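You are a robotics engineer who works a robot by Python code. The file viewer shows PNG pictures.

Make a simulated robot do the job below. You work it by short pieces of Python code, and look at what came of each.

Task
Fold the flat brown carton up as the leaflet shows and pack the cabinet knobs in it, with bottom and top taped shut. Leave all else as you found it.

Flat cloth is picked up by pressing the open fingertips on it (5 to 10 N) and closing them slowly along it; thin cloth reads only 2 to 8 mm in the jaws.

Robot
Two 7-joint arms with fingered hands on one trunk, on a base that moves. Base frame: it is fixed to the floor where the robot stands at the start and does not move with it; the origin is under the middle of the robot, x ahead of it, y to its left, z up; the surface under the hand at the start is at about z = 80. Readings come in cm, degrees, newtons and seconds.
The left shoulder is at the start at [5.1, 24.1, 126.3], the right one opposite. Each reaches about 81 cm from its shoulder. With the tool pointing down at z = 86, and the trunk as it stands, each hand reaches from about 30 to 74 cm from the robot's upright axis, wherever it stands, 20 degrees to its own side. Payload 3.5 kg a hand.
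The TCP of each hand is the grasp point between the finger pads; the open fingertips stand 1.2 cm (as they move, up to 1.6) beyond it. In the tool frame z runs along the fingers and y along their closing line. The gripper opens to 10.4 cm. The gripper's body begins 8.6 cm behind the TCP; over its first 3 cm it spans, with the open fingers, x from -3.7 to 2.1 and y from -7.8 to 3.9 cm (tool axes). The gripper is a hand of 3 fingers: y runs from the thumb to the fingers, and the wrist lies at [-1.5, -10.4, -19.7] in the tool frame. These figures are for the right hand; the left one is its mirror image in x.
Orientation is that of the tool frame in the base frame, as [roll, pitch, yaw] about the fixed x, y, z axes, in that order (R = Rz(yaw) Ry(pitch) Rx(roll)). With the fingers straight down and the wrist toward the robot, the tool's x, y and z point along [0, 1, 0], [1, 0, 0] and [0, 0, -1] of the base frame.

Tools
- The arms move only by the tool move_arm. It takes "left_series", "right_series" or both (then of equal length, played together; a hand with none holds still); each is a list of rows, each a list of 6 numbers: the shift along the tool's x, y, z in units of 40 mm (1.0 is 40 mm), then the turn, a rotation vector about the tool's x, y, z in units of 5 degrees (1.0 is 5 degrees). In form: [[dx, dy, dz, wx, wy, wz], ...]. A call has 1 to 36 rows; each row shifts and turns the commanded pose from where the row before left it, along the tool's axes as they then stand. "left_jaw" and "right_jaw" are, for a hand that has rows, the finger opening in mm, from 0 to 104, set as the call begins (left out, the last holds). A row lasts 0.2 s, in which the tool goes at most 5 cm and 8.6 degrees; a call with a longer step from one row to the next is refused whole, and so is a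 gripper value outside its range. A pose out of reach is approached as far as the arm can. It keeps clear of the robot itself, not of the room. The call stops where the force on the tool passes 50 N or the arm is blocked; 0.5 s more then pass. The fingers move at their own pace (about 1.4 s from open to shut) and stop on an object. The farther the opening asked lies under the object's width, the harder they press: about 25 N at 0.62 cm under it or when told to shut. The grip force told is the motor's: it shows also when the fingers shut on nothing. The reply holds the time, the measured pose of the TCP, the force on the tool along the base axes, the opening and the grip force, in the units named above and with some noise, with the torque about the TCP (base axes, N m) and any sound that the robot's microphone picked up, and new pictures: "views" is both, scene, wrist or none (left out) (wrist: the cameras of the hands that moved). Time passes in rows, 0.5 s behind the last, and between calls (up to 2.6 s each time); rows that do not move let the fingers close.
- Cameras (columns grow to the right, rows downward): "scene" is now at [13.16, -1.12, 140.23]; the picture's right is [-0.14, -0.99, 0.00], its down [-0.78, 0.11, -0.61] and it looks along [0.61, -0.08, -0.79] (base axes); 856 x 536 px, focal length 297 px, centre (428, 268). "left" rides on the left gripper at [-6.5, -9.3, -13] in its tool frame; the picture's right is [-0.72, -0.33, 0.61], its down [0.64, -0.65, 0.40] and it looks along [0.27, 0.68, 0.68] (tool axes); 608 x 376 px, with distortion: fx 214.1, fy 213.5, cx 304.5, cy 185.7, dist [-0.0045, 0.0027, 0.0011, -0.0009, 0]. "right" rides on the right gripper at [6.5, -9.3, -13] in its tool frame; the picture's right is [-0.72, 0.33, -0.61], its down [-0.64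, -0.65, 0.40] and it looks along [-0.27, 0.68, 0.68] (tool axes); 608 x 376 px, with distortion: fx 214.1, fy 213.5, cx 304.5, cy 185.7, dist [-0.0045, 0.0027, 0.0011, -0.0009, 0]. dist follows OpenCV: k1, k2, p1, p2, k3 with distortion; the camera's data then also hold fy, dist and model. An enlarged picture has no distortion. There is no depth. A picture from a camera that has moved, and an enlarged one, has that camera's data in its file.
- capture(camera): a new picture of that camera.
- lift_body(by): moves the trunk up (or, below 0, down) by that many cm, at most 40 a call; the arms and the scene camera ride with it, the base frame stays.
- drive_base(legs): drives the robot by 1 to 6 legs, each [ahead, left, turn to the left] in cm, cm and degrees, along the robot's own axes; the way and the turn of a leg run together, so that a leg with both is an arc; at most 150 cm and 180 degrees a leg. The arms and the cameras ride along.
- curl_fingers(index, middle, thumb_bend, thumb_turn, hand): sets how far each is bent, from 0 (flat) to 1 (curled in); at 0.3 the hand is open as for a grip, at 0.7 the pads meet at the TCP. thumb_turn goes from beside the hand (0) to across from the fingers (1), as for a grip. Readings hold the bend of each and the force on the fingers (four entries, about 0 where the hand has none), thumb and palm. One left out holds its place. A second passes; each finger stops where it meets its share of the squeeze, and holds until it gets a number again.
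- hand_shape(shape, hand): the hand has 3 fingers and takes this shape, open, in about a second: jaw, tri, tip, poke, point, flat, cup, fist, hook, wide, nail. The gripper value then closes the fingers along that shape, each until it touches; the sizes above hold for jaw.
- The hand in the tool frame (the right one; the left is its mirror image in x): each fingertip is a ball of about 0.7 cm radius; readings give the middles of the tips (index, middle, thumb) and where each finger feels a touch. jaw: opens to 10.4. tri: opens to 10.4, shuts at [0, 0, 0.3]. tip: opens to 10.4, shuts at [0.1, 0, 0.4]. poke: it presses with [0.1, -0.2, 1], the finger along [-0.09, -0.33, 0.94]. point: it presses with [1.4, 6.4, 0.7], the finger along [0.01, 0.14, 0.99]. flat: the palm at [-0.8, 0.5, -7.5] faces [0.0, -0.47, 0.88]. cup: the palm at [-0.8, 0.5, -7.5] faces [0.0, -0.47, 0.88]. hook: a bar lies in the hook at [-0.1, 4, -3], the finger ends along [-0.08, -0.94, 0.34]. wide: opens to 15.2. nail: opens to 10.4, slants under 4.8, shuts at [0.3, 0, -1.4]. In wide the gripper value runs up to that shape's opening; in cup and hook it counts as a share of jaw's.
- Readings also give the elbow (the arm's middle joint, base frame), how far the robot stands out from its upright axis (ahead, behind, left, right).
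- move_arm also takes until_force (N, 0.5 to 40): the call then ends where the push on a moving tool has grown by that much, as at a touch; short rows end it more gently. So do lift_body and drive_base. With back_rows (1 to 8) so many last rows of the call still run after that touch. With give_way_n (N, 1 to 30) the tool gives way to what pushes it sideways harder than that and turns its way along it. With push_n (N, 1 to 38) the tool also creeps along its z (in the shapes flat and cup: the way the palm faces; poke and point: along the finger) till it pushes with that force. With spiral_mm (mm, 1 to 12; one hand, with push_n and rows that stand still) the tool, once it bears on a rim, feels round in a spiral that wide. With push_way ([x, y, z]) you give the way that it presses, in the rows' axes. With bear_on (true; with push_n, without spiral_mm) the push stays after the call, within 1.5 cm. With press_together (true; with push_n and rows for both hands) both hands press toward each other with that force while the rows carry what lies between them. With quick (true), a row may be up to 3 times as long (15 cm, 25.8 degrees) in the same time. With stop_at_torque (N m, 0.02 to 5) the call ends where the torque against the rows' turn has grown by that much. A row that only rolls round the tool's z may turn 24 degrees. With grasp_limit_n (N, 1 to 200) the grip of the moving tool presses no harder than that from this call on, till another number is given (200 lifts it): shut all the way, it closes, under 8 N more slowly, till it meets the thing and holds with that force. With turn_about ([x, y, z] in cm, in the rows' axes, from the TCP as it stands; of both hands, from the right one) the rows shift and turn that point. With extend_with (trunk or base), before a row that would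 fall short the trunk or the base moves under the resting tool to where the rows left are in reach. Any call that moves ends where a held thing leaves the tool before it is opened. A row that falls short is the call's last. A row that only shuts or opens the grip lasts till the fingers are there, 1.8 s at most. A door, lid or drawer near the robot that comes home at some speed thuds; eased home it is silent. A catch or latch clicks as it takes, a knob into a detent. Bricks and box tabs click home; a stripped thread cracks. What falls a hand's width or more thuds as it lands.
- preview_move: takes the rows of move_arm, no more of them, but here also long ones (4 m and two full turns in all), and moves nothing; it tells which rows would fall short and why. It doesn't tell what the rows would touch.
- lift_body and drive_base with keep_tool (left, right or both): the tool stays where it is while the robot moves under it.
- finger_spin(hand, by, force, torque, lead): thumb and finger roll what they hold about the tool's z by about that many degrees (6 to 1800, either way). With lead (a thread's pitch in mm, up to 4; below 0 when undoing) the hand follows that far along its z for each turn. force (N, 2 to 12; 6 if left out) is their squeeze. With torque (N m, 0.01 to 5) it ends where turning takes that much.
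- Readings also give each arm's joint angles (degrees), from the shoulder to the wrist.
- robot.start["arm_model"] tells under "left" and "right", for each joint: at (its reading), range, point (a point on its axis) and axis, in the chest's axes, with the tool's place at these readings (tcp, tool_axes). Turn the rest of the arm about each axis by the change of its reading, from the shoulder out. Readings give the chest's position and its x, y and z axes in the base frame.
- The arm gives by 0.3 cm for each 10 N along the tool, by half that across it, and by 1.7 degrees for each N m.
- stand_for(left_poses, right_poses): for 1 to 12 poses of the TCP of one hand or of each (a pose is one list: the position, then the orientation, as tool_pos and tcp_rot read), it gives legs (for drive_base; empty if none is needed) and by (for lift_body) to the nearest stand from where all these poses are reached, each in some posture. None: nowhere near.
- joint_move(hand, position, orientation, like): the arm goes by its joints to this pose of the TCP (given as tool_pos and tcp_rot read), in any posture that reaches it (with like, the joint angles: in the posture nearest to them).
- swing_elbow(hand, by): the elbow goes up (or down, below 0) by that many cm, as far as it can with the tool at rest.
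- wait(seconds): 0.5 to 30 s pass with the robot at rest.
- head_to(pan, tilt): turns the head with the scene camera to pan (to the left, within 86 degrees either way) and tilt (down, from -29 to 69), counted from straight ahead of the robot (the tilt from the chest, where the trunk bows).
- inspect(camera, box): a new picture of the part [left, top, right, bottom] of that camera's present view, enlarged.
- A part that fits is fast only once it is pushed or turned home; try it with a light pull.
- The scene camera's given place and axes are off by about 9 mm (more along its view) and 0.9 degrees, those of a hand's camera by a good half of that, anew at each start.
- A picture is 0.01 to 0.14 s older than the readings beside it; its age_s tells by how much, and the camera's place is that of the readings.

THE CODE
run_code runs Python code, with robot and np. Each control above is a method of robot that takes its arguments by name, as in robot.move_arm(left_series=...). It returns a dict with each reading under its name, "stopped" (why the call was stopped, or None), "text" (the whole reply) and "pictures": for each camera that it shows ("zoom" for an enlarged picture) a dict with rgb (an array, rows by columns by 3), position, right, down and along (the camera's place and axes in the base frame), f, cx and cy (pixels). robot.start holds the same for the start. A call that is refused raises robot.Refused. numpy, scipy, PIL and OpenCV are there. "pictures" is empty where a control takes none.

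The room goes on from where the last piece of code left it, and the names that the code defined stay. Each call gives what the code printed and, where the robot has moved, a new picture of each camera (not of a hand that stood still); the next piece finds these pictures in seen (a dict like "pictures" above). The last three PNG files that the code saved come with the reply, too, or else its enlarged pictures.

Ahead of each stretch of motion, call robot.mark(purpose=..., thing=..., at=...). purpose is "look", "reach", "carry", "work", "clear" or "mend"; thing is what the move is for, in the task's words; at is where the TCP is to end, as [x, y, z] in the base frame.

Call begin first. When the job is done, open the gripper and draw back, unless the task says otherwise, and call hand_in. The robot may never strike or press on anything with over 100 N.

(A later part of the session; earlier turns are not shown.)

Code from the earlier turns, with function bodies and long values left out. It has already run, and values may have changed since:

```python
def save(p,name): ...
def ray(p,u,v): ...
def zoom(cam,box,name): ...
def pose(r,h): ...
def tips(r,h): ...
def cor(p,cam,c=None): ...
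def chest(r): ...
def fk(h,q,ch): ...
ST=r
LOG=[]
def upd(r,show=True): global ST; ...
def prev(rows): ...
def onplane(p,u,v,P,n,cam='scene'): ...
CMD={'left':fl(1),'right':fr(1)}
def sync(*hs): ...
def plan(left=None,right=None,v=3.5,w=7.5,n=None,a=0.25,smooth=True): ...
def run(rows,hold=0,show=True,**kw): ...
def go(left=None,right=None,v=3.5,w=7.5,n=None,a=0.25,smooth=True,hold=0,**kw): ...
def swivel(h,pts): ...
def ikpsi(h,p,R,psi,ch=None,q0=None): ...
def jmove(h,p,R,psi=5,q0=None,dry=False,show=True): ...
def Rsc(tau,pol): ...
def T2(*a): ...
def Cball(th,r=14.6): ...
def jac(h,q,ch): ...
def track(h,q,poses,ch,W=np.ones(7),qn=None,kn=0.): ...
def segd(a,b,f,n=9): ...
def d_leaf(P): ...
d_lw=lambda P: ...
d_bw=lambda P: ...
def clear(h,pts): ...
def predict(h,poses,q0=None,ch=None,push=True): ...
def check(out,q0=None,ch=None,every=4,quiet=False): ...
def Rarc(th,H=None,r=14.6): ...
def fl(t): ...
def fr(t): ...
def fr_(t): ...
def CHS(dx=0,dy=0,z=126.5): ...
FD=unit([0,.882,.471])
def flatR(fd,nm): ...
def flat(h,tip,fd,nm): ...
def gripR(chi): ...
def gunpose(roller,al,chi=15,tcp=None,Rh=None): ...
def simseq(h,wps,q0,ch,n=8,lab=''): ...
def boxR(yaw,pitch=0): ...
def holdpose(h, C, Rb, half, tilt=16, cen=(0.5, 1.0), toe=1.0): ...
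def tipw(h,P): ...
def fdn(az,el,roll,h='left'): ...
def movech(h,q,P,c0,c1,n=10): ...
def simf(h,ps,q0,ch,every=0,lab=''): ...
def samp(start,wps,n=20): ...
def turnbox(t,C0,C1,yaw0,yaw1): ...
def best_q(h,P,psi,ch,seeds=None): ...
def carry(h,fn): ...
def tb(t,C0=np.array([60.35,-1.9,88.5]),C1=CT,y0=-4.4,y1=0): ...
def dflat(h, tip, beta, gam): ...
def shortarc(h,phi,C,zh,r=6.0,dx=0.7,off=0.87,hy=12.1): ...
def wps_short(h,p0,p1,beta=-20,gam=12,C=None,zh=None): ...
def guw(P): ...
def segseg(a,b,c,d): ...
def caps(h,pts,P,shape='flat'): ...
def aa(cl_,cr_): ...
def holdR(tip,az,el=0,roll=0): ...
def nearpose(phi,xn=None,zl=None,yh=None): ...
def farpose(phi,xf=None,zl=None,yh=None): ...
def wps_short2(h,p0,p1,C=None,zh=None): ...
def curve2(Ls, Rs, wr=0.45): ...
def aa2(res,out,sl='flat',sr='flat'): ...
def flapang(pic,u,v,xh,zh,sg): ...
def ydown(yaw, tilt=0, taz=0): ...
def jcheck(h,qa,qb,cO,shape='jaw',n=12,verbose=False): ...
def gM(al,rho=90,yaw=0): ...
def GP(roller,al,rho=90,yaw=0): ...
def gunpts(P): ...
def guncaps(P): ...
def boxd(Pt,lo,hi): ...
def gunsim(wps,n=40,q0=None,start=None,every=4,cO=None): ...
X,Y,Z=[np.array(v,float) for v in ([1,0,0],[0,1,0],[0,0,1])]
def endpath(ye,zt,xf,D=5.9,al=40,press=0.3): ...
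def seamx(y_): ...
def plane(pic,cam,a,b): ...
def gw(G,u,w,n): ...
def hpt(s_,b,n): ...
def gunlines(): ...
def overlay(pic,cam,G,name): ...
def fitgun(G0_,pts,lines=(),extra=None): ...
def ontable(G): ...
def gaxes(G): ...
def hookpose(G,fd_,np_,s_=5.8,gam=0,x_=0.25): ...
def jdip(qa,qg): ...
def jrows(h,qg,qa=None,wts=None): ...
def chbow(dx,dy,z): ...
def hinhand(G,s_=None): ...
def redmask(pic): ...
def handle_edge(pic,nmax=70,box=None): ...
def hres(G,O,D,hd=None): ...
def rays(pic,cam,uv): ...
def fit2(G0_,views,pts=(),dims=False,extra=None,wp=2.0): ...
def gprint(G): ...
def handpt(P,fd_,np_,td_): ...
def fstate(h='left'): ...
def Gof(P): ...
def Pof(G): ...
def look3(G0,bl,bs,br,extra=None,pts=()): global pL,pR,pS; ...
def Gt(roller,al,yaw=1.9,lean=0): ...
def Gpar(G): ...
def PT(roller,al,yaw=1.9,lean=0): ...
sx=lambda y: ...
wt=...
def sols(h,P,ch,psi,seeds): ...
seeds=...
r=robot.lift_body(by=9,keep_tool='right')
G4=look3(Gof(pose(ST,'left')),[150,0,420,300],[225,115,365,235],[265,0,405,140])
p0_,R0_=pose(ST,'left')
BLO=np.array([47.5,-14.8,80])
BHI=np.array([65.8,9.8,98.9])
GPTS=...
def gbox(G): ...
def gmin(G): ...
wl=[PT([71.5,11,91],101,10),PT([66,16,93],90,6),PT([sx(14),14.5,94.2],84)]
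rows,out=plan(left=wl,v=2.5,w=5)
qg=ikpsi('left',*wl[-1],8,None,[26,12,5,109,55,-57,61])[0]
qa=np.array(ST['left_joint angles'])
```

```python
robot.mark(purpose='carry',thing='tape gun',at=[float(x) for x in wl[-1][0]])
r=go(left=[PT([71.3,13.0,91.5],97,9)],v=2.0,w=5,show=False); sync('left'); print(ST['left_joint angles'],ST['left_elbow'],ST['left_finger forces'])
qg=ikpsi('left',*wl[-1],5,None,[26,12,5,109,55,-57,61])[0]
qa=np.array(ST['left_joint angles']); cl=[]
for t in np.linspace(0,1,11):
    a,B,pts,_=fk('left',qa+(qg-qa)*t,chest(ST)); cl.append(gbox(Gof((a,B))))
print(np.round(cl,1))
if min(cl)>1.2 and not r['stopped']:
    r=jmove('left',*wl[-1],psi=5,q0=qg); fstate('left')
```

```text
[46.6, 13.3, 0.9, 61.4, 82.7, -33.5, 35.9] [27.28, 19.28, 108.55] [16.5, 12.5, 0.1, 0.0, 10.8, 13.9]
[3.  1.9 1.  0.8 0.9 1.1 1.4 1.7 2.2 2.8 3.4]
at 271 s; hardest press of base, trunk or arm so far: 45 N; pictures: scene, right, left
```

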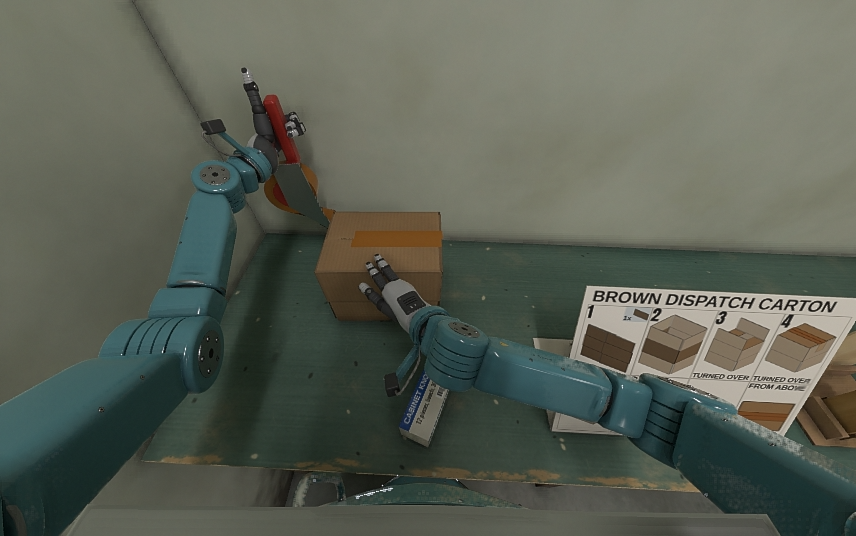

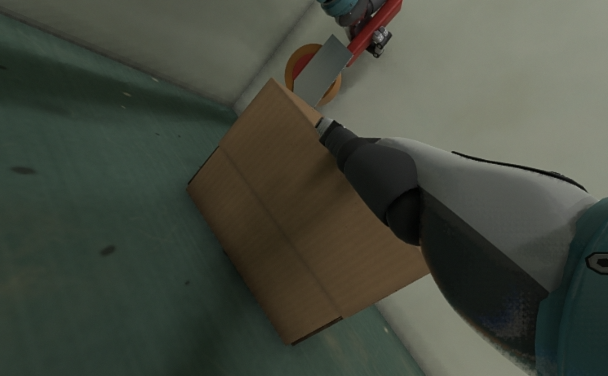

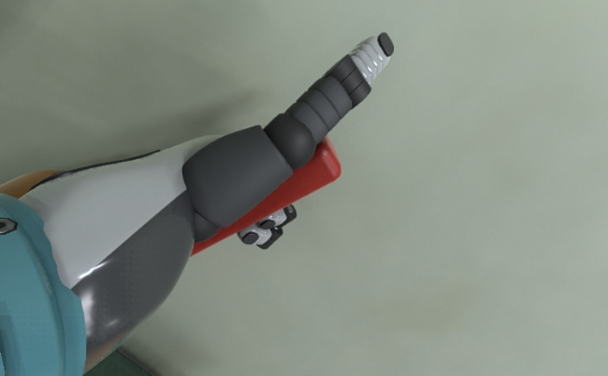

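```python
fstate('left')
wl=[PT([65,15.5,93],89,5.5),PT([sx(14),14.3,94.2],84)]
rows,out=plan(left=wl,v=2.5,w=5)
res=check(out,every=2)
print([round(float(gbox(Gof(P))),1) for P in out['left']])
if max(x[3][3][1] for x in res['left'])<29.5:
    r=run(rows,hold=2); fstate('left')
```

```text
bend [0.96, 0.99, 0.35, 0.02] fd [-3.3 -3.7 -2.9] np [-4.2 -4.2 -6.3] x [ -0.46   0.64 -10.01] ff [16.5, 12.5, 0.1, 0.0, 10.8, 13.9]
  touch fd,np,x [[-3.3, -4.5, -0.6], [-3.8, -4.6, 0.46], [-5.1, -5.7, -4.71]]
l 1 [ 71.3  11.  116.5] [ 43  16  -1  70  78 -35  44] psi 14 elb [ 25.8  20.5 107.3] wr [ 52.9  23.5 113.7] 
l 3 [ 67.4  10.2 117.1] [ 37  21  -3  84  70 -38  54] psi 20 elb [ 23.2  22.6 105.9] wr [ 49.4  23.5 115.6] 
l 5 [ 63.3   8.9 117.4] [ 31  23  -2  96  65 -41  62] psi 22 elb [ 20.5  23.7 104.6] wr [ 45.8  22.8 116.6] 
l 7 [ 59.3   7.2 117.7] [ 25  24  -2 107  60 -44  68] psi 24 elb [ 18.1  24.3 103.5] wr [ 42.2  21.5 117.4] 
l 8 [ 58.6   6.8 117.7] [ 24  24  -1 108  59 -44  69] psi 24 elb [ 17.6  24.3 103.3] wr [ 41.5  21.3 117.5] 
left min clearance {'lwall': 8.5, 'leaf': 50.5, 'bwall': 17.7, 'bench': 16.5} max err 0.0 0.0
[2.7, 2.7, 3.5, 4.2, 4.2, 4.1, 3.8, 3.4, 3.2]
t 273.5 stopped: None
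  L [58.53, 6.94, 117.65] [-103.4, 85.2, -171.6] F [0.0, -0.3, -3.3] M [-0.46, -0.1, -0.02] gap 8.22 grip 26.1 ff [16.2, 12.4, 0.1, 0.1, 11.5, 12.2] 
     q [24.1, 24.3, -1.5, 108.6, 59.5, -44.0, 69.0] elb [17.88, 24.71, 103.33]
  R [43.39, -5.62, 93.29] [157.1, 0.4, 119.9] F [1.0, -0.4, 2.2] M [0.08, -0.16, -0.01] gap 9.59 grip 0.1 ff [1.7, 0.8, 0.0, 0.0, 0.0, 0.0] 
     q [37.1, 17.5, -73.7, 112.0, -10.3, -64.5, 56.0] elb [22.25, -42.06, 103.36]
  chest [3.65, -11.95, 128.37] [0.9972, 0.0016, -0.0742] out [59.6, 24.0, 42.8, 36.5] base [0.87, -12.29, -0.0]
  >> left_mean force: [-0.13, 0.16, -4.13]
  >> left_touch: [[-0.54, -0.79, -5.44], [0.46, -1.13, -5.85], [-4.72, -1.92, -7.44]]
  >> right_mean force: [0.86, -0.02, 2.31]
  >> right_touch: [[1.12, 9.43, -1.91], [-1.18, 10.49, -1.53], -]
  >> left joints allow a turn about the tool's z of: [20.0, -160.0]
  >> hardest press of base, trunk or arm so far: 45 N
  >> stops so far: 1
bend [0.96, 0.99, 0.35, 0.02] fd [-3.3 -3.7 -2.9] np [-4.2 -4.2 -6.3] x [ -0.46   0.64 -10.01] ff [16.2, 12.4, 0.1, 0.1, 11.5, 12.2]
  touch fd,np,x [[-3.3, -4.4, -0.54], [-3.8, -4.6, 0.46], [-5.2, -5.7, -4.72]]
at 274 s; hardest press of base, trunk or arm so far: 45 N; pictures: scene, right, left
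```

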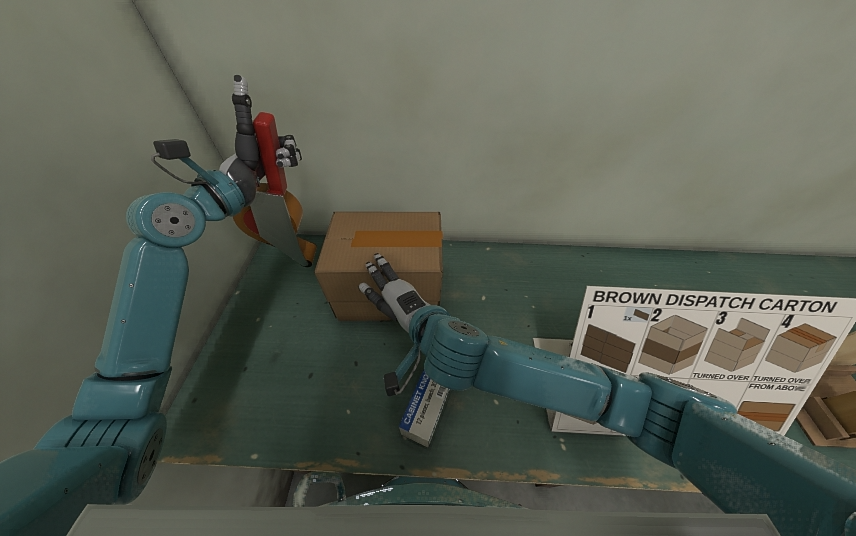

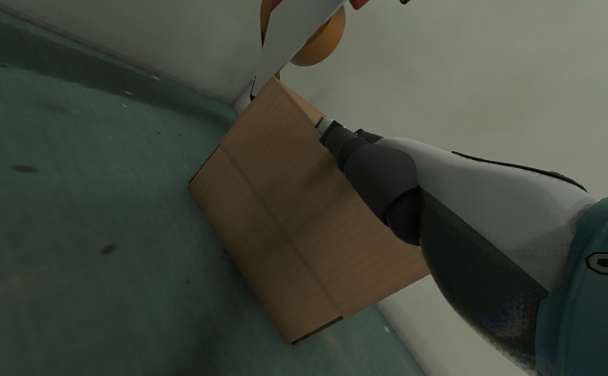

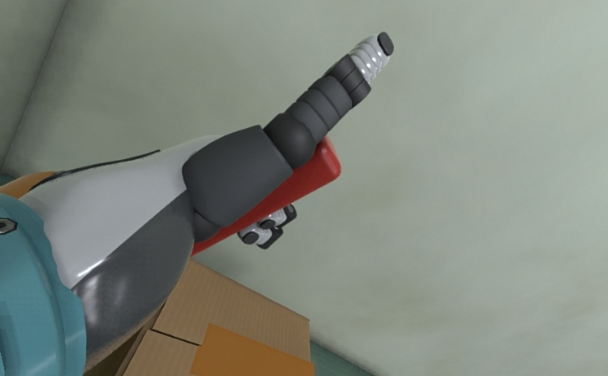

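```python
G5=Gof(pose(ST,'left'))
pS=zoom('scene',[215,170,375,290],'zs.png'); pS2=zoom('scene',[215,95,335,205],'zs2.png'); pR=zoom('right',[225,0,385,120],'zr.png')
overlay(pS,'scene',G5,'zs_o.png'); 
save(pS,'zs.png'); save(pR,'zr.png')
print(pS['rgb'].shape,pR['rgb'].shape)
```

```text
(536, 856, 3) (378, 608, 3)
at 274 s; hardest press of base, trunk or arm so far: 45 N; pictures: zs_o.png, zs.png, zr.png
```

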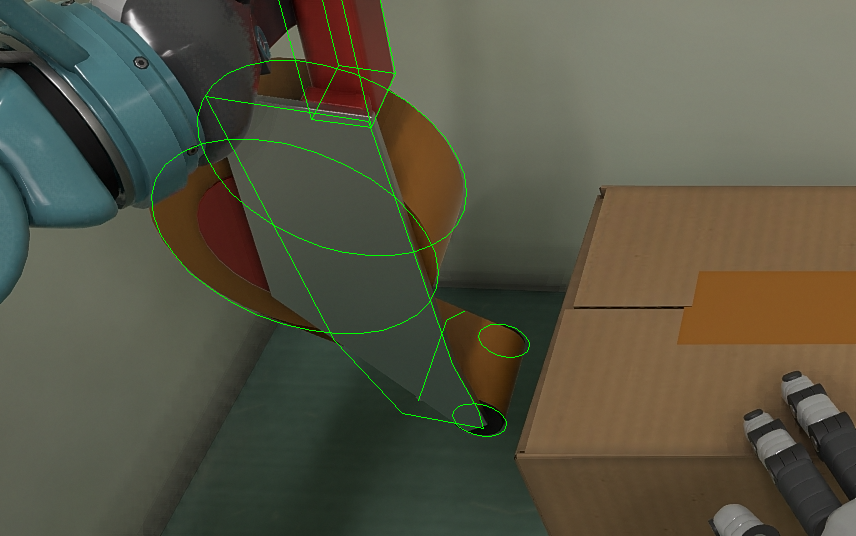

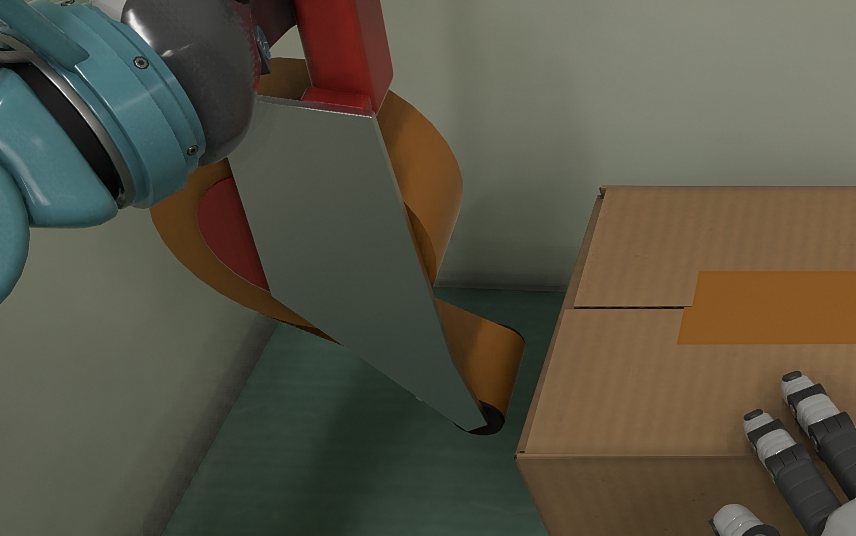

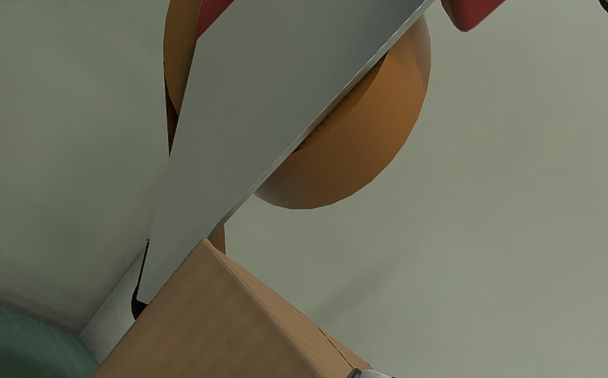

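```python
pL=zoom('left',[150,0,420,300],'zl.png')
pC=zoom('scene',[300,195,460,295],'zc.png')
pc=cor(pS,'scene')
# silhouette of the roller (tape side) and of the roll
def silh(G):
    o=[]
    oo,nn=plane(pS,'scene',(524,342),(506,412))
    for n in (0.6,5.4): o.append(3*(abs((gw(G,0,0,n)-oo)@nn)-1.25))
    for uv,n in (((463,185),5.5),((440,130),5.5),((290,58),5.5),((152,215),.5),((200,278),.5),((270,318),.5)):
        O,d=ray(pc,*uv); nn=G[1][:,2]; Pq=O+d*((gw(G,11,5.05,n)-O)@nn)/(d@nn); o.append(1.0*(np.linalg.norm(Pq-gw(G,11,5.05,n))-5.4))
    return o
G5f=fit2(G5,[(pL,'left',None),(pS2,'scene',None)],pts=[(pS,'scene',(480,418),(0,0,.5))],extra=silh)
print(Gpar(G5),Gpar(G5f),np.round(silh(G5f),2))
for nm,uv in dict(nl=(517,457),fl=(603,187),seam=(567,308),seam2=(685,307),t0=(698,272),t1=(678,344)).items(): print(nm,np.round(onplane(pS,*uv,[0,0,98.7],Z),2))
overlay(pS,'scene',G5f,'zs.png')
```

```text
n [70, 70] rms [0.1, 0.08] dims 
(array([56.47, 14.35, 94.13]), np.float64(84.2), np.float64(2.0), np.float64(-0.3)) (array([56.62, 14.55, 94.26]), np.float64(83.1), np.float64(3.8), np.float64(-0.8)) [-0.19 -0.06 -0.08 -0.05 -0.03 -0.03 -0.17 -0.05]
nl [48.23  9.72 98.7 ]
fl [65.75  9.8  98.7 ]
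seam [57.12  9.64 98.7 ]
seam2 [57.34  4.15 98.7 ]
t0 [59.7   3.94 98.7 ]
t1 [54.96  4.06 98.7 ]
at 274 s; hardest press of base, trunk or arm so far: 45 N; pictures: zl.png, zc.png, zs.png
```

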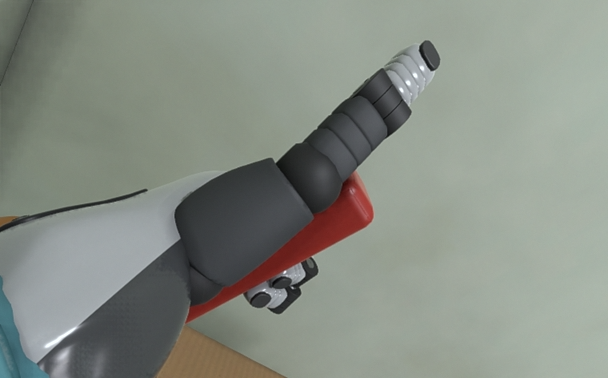

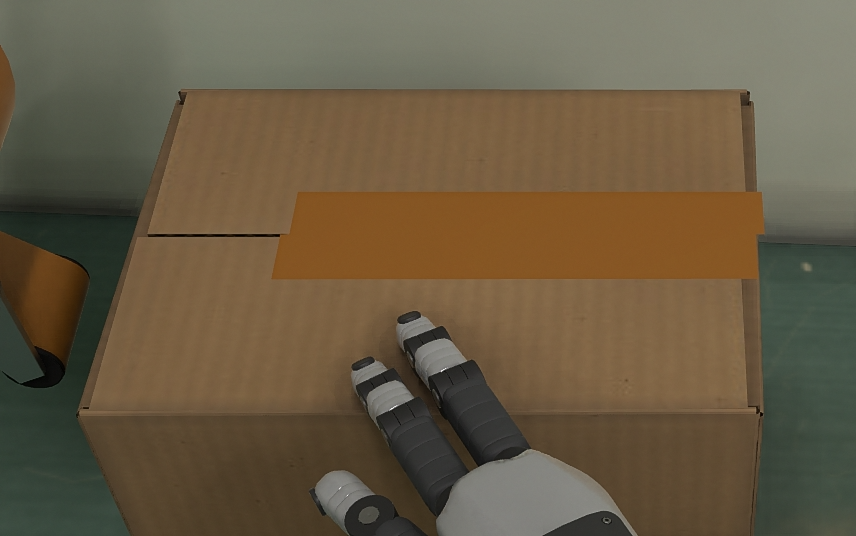

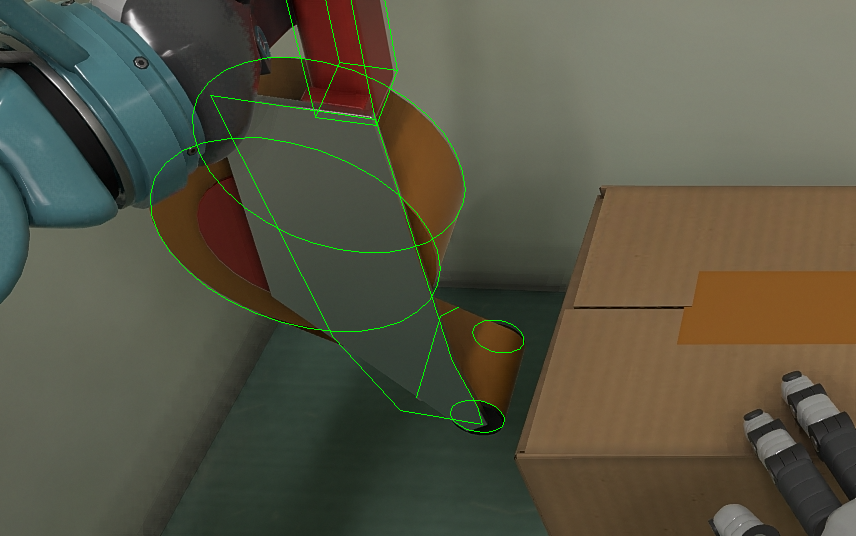

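```python
for nm,uv in dict(nl=(79,413),fl=(181,91),fr=(749,92),nr=(762,413),sr=(760,235),sl=(137,236),sm=(280,235)).items(): print(nm,np.round(onplane(pC,*uv,[0,0,98.7],Z),2))
p0_,R0_=pose(ST,'left'); GH=(R0_.T@(G5f[0]-p0_),R0_.T@G5f[1])
print(Gpar(Gof(CMD['left'])))
def handcaps(pts,P):
    p_,R_=P; T=lambda v:p_+R_@np.array(v,float)
    c=caps('left',pts,P,'flat')[:7]+[('fing',T([0,2.5,-6]),T([0,0.5,-3.5]),2.2),('thumb',T([-1,-3,-8.5]),T([-10,0.5,-7]),1.3)]
    G=Gof(P); c+=[('roller',gw(G,0,0,0),gw(G,0,0,5.7),1.25),('plate',gw(G,0,0,0.2),gw(G,18,0.3,0.2),0.4),('plate2',gw(G,1,3,0.2),gw(G,18,5.5,0.2),0.4),('roll',gw(G,11,5.05,3),gw(G,11,5.05,3),5.9),('handle',gw(G,*hpt(0,0,2.8)),gw(G,*hpt(12.9,0,2.8)),1.9)]
    return c
def tapesim(wps,n=36,every=3,q0=None,start=None,ch=None,cR=None):
    if cR is None: cR=caps('right',fk('right',np.array(ST['right_joint angles']),chest(ST))[2],pose(ST,'right'),'flat')
    ps=samp(CMD['left'] if start is None else start,wps,n); pr=predict('left',ps,q0,ch,push=False)
    for i,(x,P) in enumerate(zip(pr,ps)):
        if i%every==every-1:
            hc_=handcaps(x[3],P); d1=aa(hc_,cR); lf=min(min(d_leaf(c[1]),d_leaf(c[2]))-c[3] for c in hc_)
            print(i,Gpar(Gof(P))[0],Gpar(Gof(P))[1],np.round(x[0]).astype(int),'psi',round(swivel('left',x[3])),'elb',np.round(x[3][3],0),'wr',np.round(x[3][5],0),'aa %.1f %s %s'%d1,'leaf %.1f'%lf,'ERR %.1f %.1f'%(x[1],x[2]) if x[1]>.15 else '')
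    return pr[-1][0]
sx=lambda y:57.15-0.02*(y-9.6)
YAW=1.0
wt=[PT([sx(11),10.9,94.2],83,YAW),PT([sx(11),10.9,98.7],82,YAW),PT([sx(9),9,99.9],80,YAW),PT([sx(0),0,99.9],75,YAW),PT([sx(-13),-13.5,99.9],55,YAW),PT([sx(-16),-15.8,98.4],48,YAW),PT([sx(-16),-15.8,92.7],46,YAW),PT([sx(-16),-15.4,92.7],62,YAW)]
tapesim(wt)
rows,out=plan(left=wt,n=36,smooth=True); o=prev(rows)
```

```text
nl [48.28  9.76 98.7 ]
fl [65.74  9.87 98.7 ]
fr [ 66.38 -14.3   98.7 ]
nr [ 48.88 -14.57  98.7 ]
sr [ 57.82 -14.64  98.7 ]
sl [57.11  9.74 98.7 ]
sm [57.31  4.19 98.7 ]
(array([56.59, 14.49, 94.33]), np.float64(82.8), np.float64(3.6), np.float64(-0.6))
2 [57.12 10.89 95.74] 82.6 [ 28  21  -5 108  55 -47  72] psi 22 elb [ 20.  23. 104.] wr [ 43.  18. 119.] aa 10.1 roller fing leaf 45.7 
5 [57.16  8.87 99.91] 79.9 [ 35  19  -9 111  46 -54  80] psi 21 elb [ 23.  21. 105.] wr [ 43.  15. 124.] aa 7.7 roller fing leaf 44.2 
8 [ 57.26   4.3  100.03] 77.4 [ 37  12 -15 111  35 -56  84] psi 18 elb [ 24.  18. 105.] wr [ 43.  10. 124.] aa 3.6 roller fing leaf 39.6 
11 [57.35 -0.21 99.92] 74.7 [ 39   5 -21 109  25 -57  86] psi 16 elb [ 25.  14. 105.] wr [ 43.   4. 124.] aa 0.8 roller fing leaf 35.0 
14 [ 57.41  -3.75 100.18] 69.7 [ 42  -1 -26 105  15 -60  88] psi 15 elb [ 26.  10. 106.] wr [ 43.  -2. 125.] aa 1.4 roller fing leaf 30.8 
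17 [ 57.48  -7.32 100.29] 64.7 [ 45  -7 -32  98   7 -60  89] psi 15 elb [ 27.   7. 107.] wr [ 43.  -8. 125.] aa 4.0 roller fing leaf 26.9 
20 [ 57.54 -10.69 100.2 ] 59.7 [ 48 -13 -36  89   0 -60  90] psi 16 elb [ 27.   4. 109.] wr [ 43. -13. 125.] aa 4.4 elb cam leaf 23.0 
23 [ 57.61 -13.63  99.89] 54.7 [ 51 -19 -39  79  -5 -59  92] psi 17 elb [ 27.   1. 111.] wr [ 43. -18. 124.] aa 3.3 elb cam leaf 19.6 
26 [ 57.66 -15.83  98.58] 48.5 [ 57 -22 -47  66  -7 -56  98] psi 26 elb [ 28.  -1. 113.] wr [ 43. -23. 122.] aa 3.2 fore wr leaf 16.2 
29 [ 57.66 -15.87  93.06] 46.4 [ 54 -22 -52  58 -12 -49 103] psi 28 elb [ 27.  -1. 112.] wr [ 43. -24. 116.] aa 0.7 fore wr leaf 11.8 
32 [ 57.68 -16.53  90.86] 53.0 [ 50 -19 -51  63 -12 -45 107] psi 25 elb [ 27.   0. 110.] wr [ 43. -22. 115.] aa 0.3 fore hand leaf 12.6 
35 [ 57.66 -15.4   92.7 ] 62.0 [ 47 -11 -47  78  -6 -46 106] psi 24 elb [ 27.   4. 108.] wr [ 43. -17. 117.] aa 2.5 fore hand leaf 17.1 
every row is in reach
left fingertips at the last pose, as now bent (base frame): [[57.2, -26.8, 114.1], [56.7, -26.3, 113.1], [58.9, -28.3, 123.6]]
at 274 s; hardest press of base, trunk or arm so far: 45 N; pictures: scene
```

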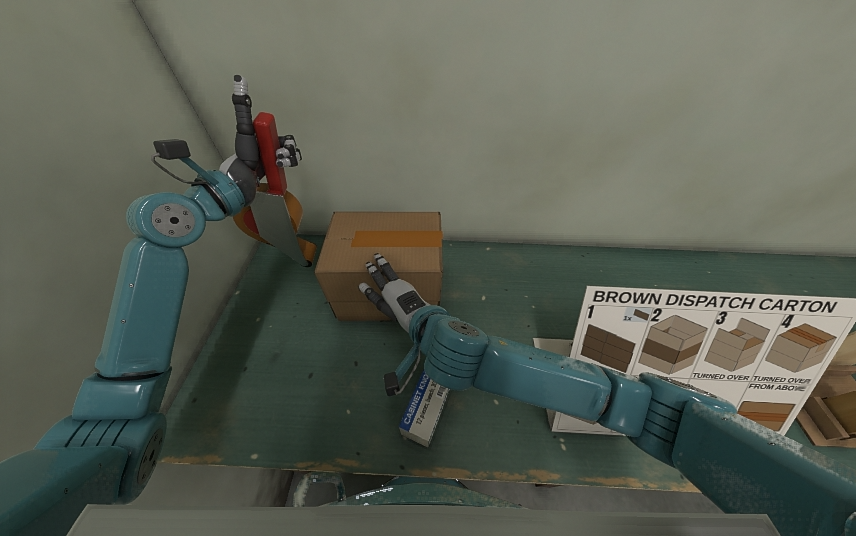

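```python
print(tips(ST,'right'), tipw('right',CMD['right']), CMD['right'][1]@FD)
tR=tipw('right',CMD['right'])
wt=[PT([sx(11),10.9,94.2],83,YAW),PT([sx(11),10.9,98.7],82,YAW),PT([sx(9),9,99.9],80,YAW),PT([sx(0),0,99.9],75,YAW),PT([sx(-13),-13.5,99.9],55,YAW),PT([sx(-16),-15.8,98.4],49,YAW),PT([sx(-16),-15.8,93.2],48,YAW),PT([sx(-16),-15.8,93.0],49,YAW),PT([sx(-16),-15.5,93.0],62,YAW)]
for z,el in ((128.37,1),(132,1)):
    ch=chest(ST) if z<129 else chbow(0.87,-12,z)
    PR=holdR(tR+[0,0,-.5],30,el); qR,_,_,ptsR=ikpsi('right',*PR,swivel('right',fk('right',np.array(ST['right_joint angles']),chest(ST))[2]),ch)
    q0=ikpsi('left',*CMD['left'],24,ch)[0]
    print('z',z,'right wr',np.round(ptsR[5],1),'elb',np.round(ptsR[3],1),{k:round(v,1) for k,v in clear('right',ptsR).items()})
    tapesim(wt,every=2,q0=q0,ch=ch,cR=caps('right',ptsR,PR,'flat'))
```

```text
[[49.65 -0.69 99.3 ]
 [51.77 -2.06 99.43]
 [44.29 -0.46 99.75]] [51.66 -1.95 99.47] [ 0.86  0.5  -0.09]
z 128.37 right wr [ 28.6 -15.7 105.2] elb [ 21.5 -42.7 103.3] {'lwall': np.float64(48.7), 'leaf': np.float64(8.6), 'bwall': np.float64(41.7), 'bench': np.float64(16.5)}
1 [57.11 10.94 94.2 ] 83.0 [ 27  21  -5 107  57 -45  70] psi 22 elb [ 19.  23. 103.] wr [ 43.  18. 118.] aa 10.0 plate fing leaf 45.5 
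3 [57.12 10.94 97.88] 82.2 [ 31  21  -5 110  53 -50  75] psi 21 elb [ 21.  23. 104.] wr [ 43.  18. 121.] aa 9.6 roller fing leaf 46.2 
5 [57.16  9.22 99.86] 80.2 [ 35  19  -8 111  47 -54  80] psi 20 elb [ 23.  21. 105.] wr [ 43.  16. 124.] aa 8.0 roller fing leaf 44.6 
7 [ 57.22   6.37 100.03] 78.5 [ 36  15 -12 112  40 -56  82] psi 19 elb [ 24.  19. 105.] wr [ 43.  12. 124.] aa 5.4 roller fing leaf 41.7 
9 [ 57.28   3.39 100.01] 76.9 [ 38  11 -16 111  33 -57  84] psi 17 elb [ 24.  17. 105.] wr [ 43.   8. 124.] aa 2.9 roller fing leaf 38.6 
11 [57.33  0.46 99.91] 75.3 [ 39   6 -19 109  26 -57  86] psi 16 elb [ 25.  14. 105.] wr [ 43.   5. 124.] aa 1.2 roller fing leaf 35.7 
13 [ 57.38  -1.85 100.06] 72.3 [ 41   2 -23 107  20 -59  87] psi 15 elb [ 26.  12. 105.] wr [ 43.   1. 124.] aa 0.9 roller fing leaf 33.0 
15 [ 57.42  -4.12 100.21] 69.2 [ 42  -2 -27 104  15 -60  87] psi 15 elb [ 26.  10. 106.] wr [ 43.  -2. 125.] aa 1.9 roller fing leaf 30.4 
17 [ 57.46  -6.4  100.29] 66.0 [ 44  -6 -30 100   9 -60  88] psi 15 elb [ 27.   8. 107.] wr [ 43.  -6. 125.] aa 3.5 roller fing leaf 27.9 
19 [ 57.5   -8.62 100.29] 62.8 [ 46 -10 -33  95   4 -60  89] psi 15 elb [ 27.   6. 108.] wr [ 43. -10. 125.] aa 5.2 plate2 fing leaf 25.4 
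21 [ 57.54 -10.74 100.2 ] 59.6 [ 48 -13 -36  89   0 -60  90] psi 16 elb [ 27.   4. 109.] wr [ 43. -13. 125.] aa 5.5 elb cam leaf 23.0 
23 [ 57.58 -12.7  100.02] 56.4 [ 50 -17 -38  82  -4 -59  91] psi 16 elb [ 27.   2. 110.] wr [ 43. -16. 124.] aa 4.9 elb cam leaf 20.7 
25 [ 57.63 -14.6   99.64] 52.9 [ 52 -21 -40  75  -7 -58  92] psi 17 elb [ 27.  -0. 111.] wr [ 43. -20. 124.] aa 4.7 elb cam leaf 18.5 
27 [ 57.66 -15.83  98.49] 49.2 [ 56 -22 -46  67  -8 -56  98] psi 24 elb [ 28.  -1. 113.] wr [ 43. -23. 122.] aa 5.2 fore wr leaf 16.3 
29 [ 57.66 -15.86  94.55] 48.4 [ 53 -22 -48  63 -11 -51 100] psi 24 elb [ 27.  -1. 112.] wr [ 43. -23. 118.] aa 3.2 fore wr leaf 13.5 
31 [ 57.66 -15.73  92.81] 50.5 [ 51 -20 -48  64 -12 -48 101] psi 23 elb [ 27.  -0. 111.] wr [ 43. -22. 117.] aa 2.7 fore wr leaf 13.3 
33 [ 57.66 -15.57  92.5 ] 56.2 [ 48 -16 -47  71  -9 -47 102] psi 22 elb [ 27.   2. 109.] wr [ 43. -19. 117.] aa 3.1 fore hand leaf 15.4 
35 [ 57.66 -15.5   93.  ] 62.0 [ 46 -13 -44  78  -6 -46 103] psi 21 elb [ 26.   3. 108.] wr [ 43. -17. 118.] aa 4.0 fore hand leaf 17.2 
z 132 right wr [ 28.6 -15.7 105.2] elb [ 20.1 -42.4 106.4] {'lwall': np.float64(48.7), 'leaf': np.float64(10.6), 'bwall': np.float64(41.7), 'bench': np.float64(19.0)}
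1 [57.11 10.94 94.2 ] 83.0 [ 23  20  -6 103  61 -41  62] psi 22 elb [ 17.  22. 106.] wr [ 43.  18. 118.] aa 10.0 plate fing leaf 45.5 
3 [57.12 10.94 97.88] 82.2 [ 27  20  -5 106  56 -46  68] psi 21 elb [ 19.  22. 107.] wr [ 43.  18. 121.] aa 9.6 roller fing leaf 46.2 
5 [57.16  9.22 99.86] 80.2 [ 30  18  -8 108  49 -49  74] psi 20 elb [ 20.  21. 107.] wr [ 43.  16. 124.] aa 8.0 roller fing leaf 44.6 
7 [ 57.22   6.37 100.03] 78.5 [ 31  13 -11 108  41 -51  76] psi 17 elb [ 21.  19. 107.] wr [ 43.  12. 124.] aa 5.4 roller fing leaf 41.7 
9 [ 57.28   3.39 100.01] 76.9 [ 32   9 -14 108  34 -52  78] psi 15 elb [ 22.  16. 107.] wr [ 43.   8. 124.] aa 2.9 roller fing leaf 38.6 
11 [57.33  0.46 99.91] 75.3 [ 33   4 -18 106  27 -52  80] psi 13 elb [ 22.  14. 107.] wr [ 43.   5. 124.] aa 1.2 roller fing leaf 35.7 
13 [ 57.38  -1.85 100.06] 72.3 [ 35   0 -21 104  21 -53  81] psi 11 elb [ 23.  11. 108.] wr [ 43.   1. 124.] aa 0.9 roller fing leaf 33.0 
15 [ 57.42  -4.12 100.21] 69.2 [ 36  -4 -24 101  14 -54  81] psi 10 elb [ 24.   9. 108.] wr [ 43.  -2. 125.] aa 1.9 roller fing leaf 30.4 
17 [ 57.46  -6.4  100.29] 66.0 [ 38  -8 -27  97   8 -55  82] psi 9 elb [ 24.   7. 109.] wr [ 43.  -6. 125.] aa 3.5 roller fing leaf 27.9 
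19 [ 57.5   -8.62 100.29] 62.8 [ 39 -12 -30  92   3 -54  83] psi 9 elb [ 24.   4. 110.] wr [ 43. -10. 125.] aa 5.2 plate2 fing leaf 25.4 
21 [ 57.54 -10.74 100.2 ] 59.6 [ 41 -16 -32  86  -2 -54  84] psi 8 elb [ 24.   2. 111.] wr [ 43. -13. 125.] aa 6.2 elb cam leaf 23.0 
23 [ 57.58 -12.7  100.02] 56.4 [ 43 -20 -34  79  -7 -53  85] psi 8 elb [ 25.   0. 112.] wr [ 43. -16. 124.] aa 5.9 elb cam leaf 20.7 
25 [ 57.63 -14.6   99.64] 52.9 [ 47 -22 -38  71 -10 -51  90] psi 12 elb [ 25.  -1. 114.] wr [ 43. -20. 124.] aa 6.1 fore wr leaf 18.5 
27 [ 57.66 -15.83  98.49] 49.2 [ 52 -22 -46  62 -11 -50  99] psi 22 elb [ 27.  -1. 115.] wr [ 43. -23. 122.] aa 6.3 fore wr leaf 16.3 
29 [ 57.66 -15.86  94.55] 48.4 [ 50 -22 -49  57 -14 -44 103] psi 23 elb [ 26.  -1. 115.] wr [ 43. -23. 118.] aa 4.4 fore wr leaf 13.5 
31 [ 57.66 -15.73  92.81] 50.5 [ 49 -20 -49  58 -14 -42 105] psi 23 elb [ 26.  -0. 114.] wr [ 43. -22. 117.] aa 3.7 fore wr leaf 13.3 
33 [ 57.66 -15.57  92.5 ] 56.2 [ 46 -16 -48  66 -12 -41 105] psi 22 elb [ 26.   2. 112.] wr [ 43. -19. 117.] aa 4.3 fore wr leaf 15.4 
35 [ 57.66 -15.5   93.  ] 62.0 [ 44 -12 -46  73  -9 -40 106] psi 22 elb [ 25.   4. 111.] wr [ 43. -17. 118.] aa 5.3 fore hand leaf 17.2
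at 274 s; hardest press of base, trunk or arm so far: 45 N; pictures: none, as the robot has not moved
```

```python
PR=holdR(tR+[0,0,-.5],30,2.5)
W=PT([sx(11),10.3,93.8],85,YAW)
robot.mark(purpose='work',thing='bottom seam of the carton (tape)',at=[float(x) for x in W[0]])
F=curve2([PT([sx(12),12.0,93.9],85,YAW),W],[PR,PR])
r=go(left=F['left'],right=F['right'],v=0.8,w=2,hold=3); fstate('left')
```

```text
t 276.0 stopped: None
  L [59.02, 3.48, 117.49] [-93.3, 84.5, -164.3] F [0.6, 2.7, -4.7] M [0.06, -0.12, -0.02] gap 8.18 grip 28.5 ff [18.5, 11.1, 0.0, 0.1, 6.4, 20.1] 
     q [26.2, 21.3, -5.1, 106.9, 58.3, -43.7, 68.9] elb [18.53, 23.01, 103.37]
  R [43.35, -5.39, 92.9] [153.6, 0.0, 119.9] F [0.7, -0.1, 7.8] M [0.3, -0.46, -0.06] gap 9.59 grip 0.0 ff [3.5, 3.6, 0.0, 0.1, 0.0, 0.0] 
     q [34.9, 18.0, -73.7, 110.5, -15.9, -59.9, 58.5] elb [21.52, -42.63, 103.33]
  chest [3.6, -11.94, 128.37] [0.9973, 0.0016, -0.0738] out [60.2, 24.0, 41.1, 36.8] base [0.87, -12.29, -0.0]
  >> left_mean force: [0.23, 2.46, -4.38]
  >> left_touch: [[-0.57, -0.81, -5.52], [0.47, -1.11, -5.87], [-4.68, -1.83, -7.24]]
  >> right_mean force: [0.22, -0.39, 7.26]
  >> right_touch: [[1.24, 9.45, -2.08], [-1.04, 10.42, -1.53], -]
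  >> left joints allow a turn about the tool's z of: [20.0, -160.0]
  >> right joints allow a turn about the tool's z of: [50.0, -90.0]
  >> hardest press of base, trunk or arm so far: 45 N
  >> stops so far: 1
bend [0.96, 0.99, 0.35, 0.03] fd [-3.3 -3.7 -2.8] np [-4.2 -4.2 -6.2] x [ -0.46   0.64 -10.01] ff [18.5, 11.1, 0.0, 0.1, 6.4, 20.1]
  touch fd,np,x [[-3.3, -4.5, -0.57], [-3.7, -4.7, 0.47], [-5.0, -5.5, -4.68]]
at 276 s; hardest press of base, trunk or arm so far: 45 N; pictures: scene, right, left
```

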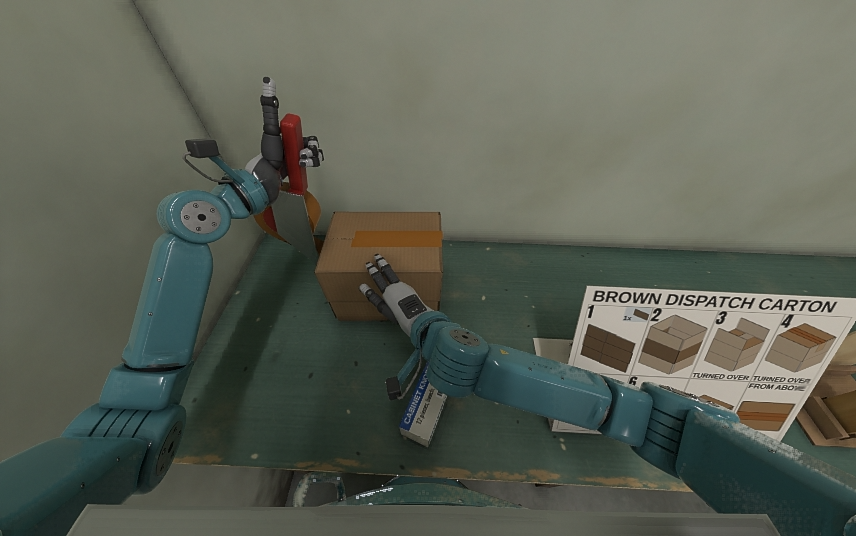

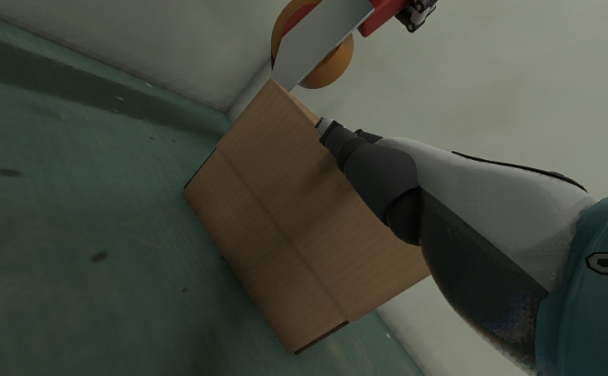

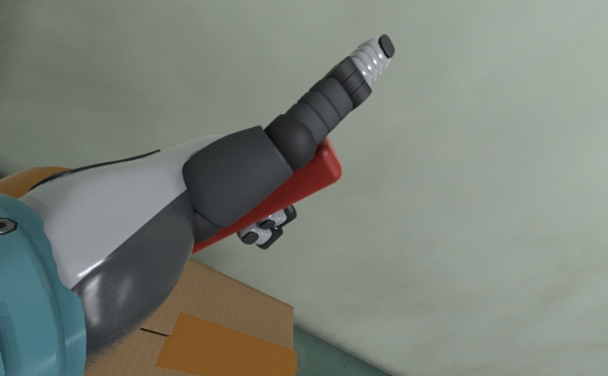

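```python
PR2=(PR[0]+[0,0,-.2],PR[1])
F=curve2([PT([sx(11),10.05,93.85],85,YAW),PT([sx(11),10.0,95],85,YAW),PT([sx(11),10.0,97.4],84,YAW)],[PR2,PR2,PR2])
r=go(left=F['left'],right=F['right'],v=0.6,w=2,hold=2); fstate('left')
pS=zoom('scene',[255,180,385,290],'zs.png')
```

```text
t 278.4 stopped: None
  L [59.04, 2.91, 121.0] [-105.6, 84.7, -176.8] F [0.4, 1.8, -4.0] M [0.19, -0.12, -0.06] gap 8.51 grip 29.3 ff [23.8, 10.3, 0.1, 0.0, 1.3, 23.8] 
     q [30.7, 21.1, -5.3, 109.5, 54.0, -49.2, 74.9] elb [20.89, 22.71, 104.06]
  R [43.36, -5.42, 92.87] [153.4, 0.1, 119.9] F [0.9, 0.7, 8.5] M [0.37, -0.57, 0.03] gap 9.59 grip 0.1 ff [4.2, 4.7, 0.0, 0.0, 0.0, 0.0] 
     q [34.8, 18.2, -73.8, 110.5, -16.2, -59.6, 58.6] elb [21.31, -42.92, 103.24]
  chest [3.58, -11.93, 128.37] [0.9973, 0.0016, -0.0737] out [59.8, 24.0, 41.0, 36.8] base [0.87, -12.29, -0.0]
  >> left_mean force: [0.0, 2.71, -4.11]
  >> left_touch: [[-0.43, -0.86, -5.65], [0.43, -1.15, -5.96], [-4.86, -1.62, -7.42]]
  >> right_mean force: [0.54, -0.34, 8.6]
  >> right_touch: [[1.22, 9.43, -1.94], [-1.1, 10.44, -1.57], -]
  >> left joints allow a turn about the tool's z of: [20.0, -150.0]
  >> right joints allow a turn about the tool's z of: [50.0, -90.0]
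  >> hardest press of base, trunk or arm so far: 45 N
  >> stops so far: 1
bend [0.98, 1.0, 0.35, 0.0] fd [-3.4 -3.9 -3.2] np [-4.3 -4.5 -6.6] x [ -0.41   0.71 -10.1 ] ff [23.8, 10.3, 0.1, 0.0, 1.3, 23.8]
  touch fd,np,x [[-3.4, -4.6, -0.43], [-3.8, -4.7, 0.43], [-4.9, -5.8, -4.86]]
at 278 s; hardest press of base, trunk or arm so far: 45 N; pictures: scene, left, zs.png
```

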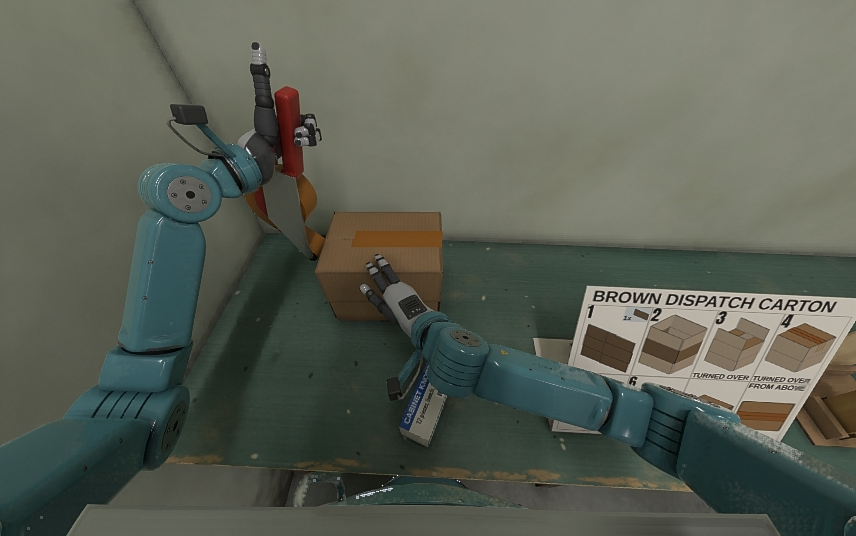

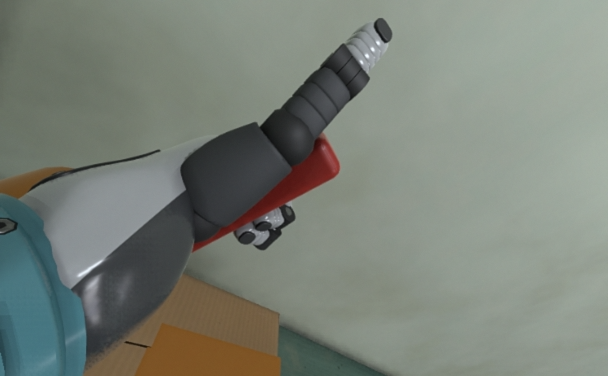

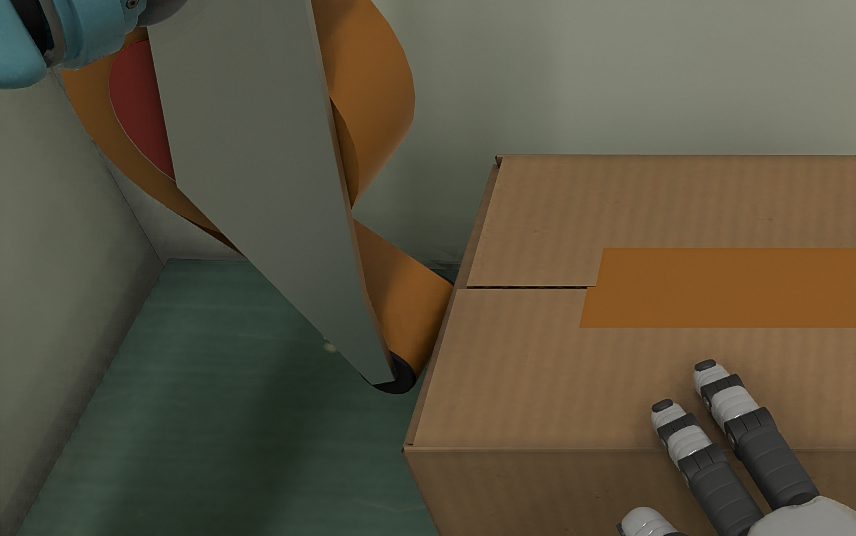

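```python
idx=[i for i,l in enumerate(LOG) if 'rip' in l['text'].replace('grip','') or 'snap' in l['text']]
print(idx)
for i in range(idx[0]-5,idx[-1]+1):
    l=LOG[i]; print(i,l['time'],l['left_tool_pos'],'F',l.get('left_mean force'),l['left_ft_force'],'M',l['left_moment'],[x for x in l['text'].split('\n') if 'sound' in x or 'heard' in x or 'stopped' in x])
print(ST['text'][-600:])
G6=Gof(pose(ST,'left')); print(Gpar(G6)); overlay(pS,'scene',G6,'zs.png')
pZ=zoom('scene',[295,222,345,272],'zz.png')
```

```text
[95, 96, 97, 99]
90 205.0 [56.53, -20.71, 108.96] F None [0.6, 0.1, -3.0] M [-0.04, 0.1, 0.0] []
91 205.7 [56.53, -20.7, 108.99] F None [1.1, 1.0, -3.6] M [-0.04, 0.08, 0.01] []
92 207.5 [56.28, -18.78, 105.92] F [0.1, -0.21, -3.97] [0.5, -0.5, -3.6] M [-0.11, 0.08, -0.02] []
93 208.8 [56.37, -18.55, 106.06] F [-0.18, -2.75, -4.14] [0.0, -3.0, -3.8] M [-0.29, 0.06, -0.07] []
94 210.9 [56.31, -18.41, 109.58] F [0.07, -3.91, -4.53] [1.0, -4.7, -4.4] M [-0.51, 0.07, -0.02] []
95 215.2 [56.16, -10.05, 111.91] F [-0.44, -0.89, 2.66] [0.1, -0.1, 2.1] M [-0.02, 0.03, 0.0] ['heard: rip, rip']
96 217.3 [56.04, -4.64, 112.06] F None [0.5, -1.1, 2.9] M [-0.08, 0.02, -0.04] ['heard: rip']
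97 221.0 [55.9, 0.37, 112.01] F None [-0.3, 0.1, 4.6] M [-0.29, -0.02, 0.02] ['heard: rip']
98 222.4 [55.88, 0.35, 112.02] F None [-1.5, -0.5, 3.5] M [-0.24, 0.02, 0.0] []
99 226.0 [55.3, 8.13, 111.46] F None [0.2, -0.7, 0.4] M [0.01, 0.01, 0.04] ['heard: rip, snap, thud', 'stopped in row 16 (left hand): the held thing left the tool; the commanded pose is now the measured one']
[-1.1, 10.44, -1.57], -]
right_joint angles: [34.8, 18.2, -73.8, 110.5, -16.2, -59.6, 58.6]
right_elbow: [21.31, -42.92, 103.24]
left joints allow a turn about the tool's z of: [20.0, -150.0]
right joints allow a turn about the tool's z of: [50.0, -90.0]
trunk travel left (down, up): [-37.7, 37.7]
robot x, y, heading: [0.87, -12.29, -0.0]
stands out: [59.8, 24.0, 41.0, 36.8]
chest position: [3.58, -11.93, 128.37]
chest axes: [[0.9973, 0.0016, -0.0737], [-0.0016, 1.0, -0.0003], [0.0737, 0.0004, 0.9973]]
head pan, tilt: [0.0, 50.0]
hardest press of base, trunk or arm so far: 45 N
stops so far: 1
(array([57.32, 10.67, 97.64]), np.float64(82.9), np.float64(0.8), np.float64(-0.3))
at 278 s; hardest press of base, trunk or arm so far: 45 N; pictures: zs.png, zz.png
```

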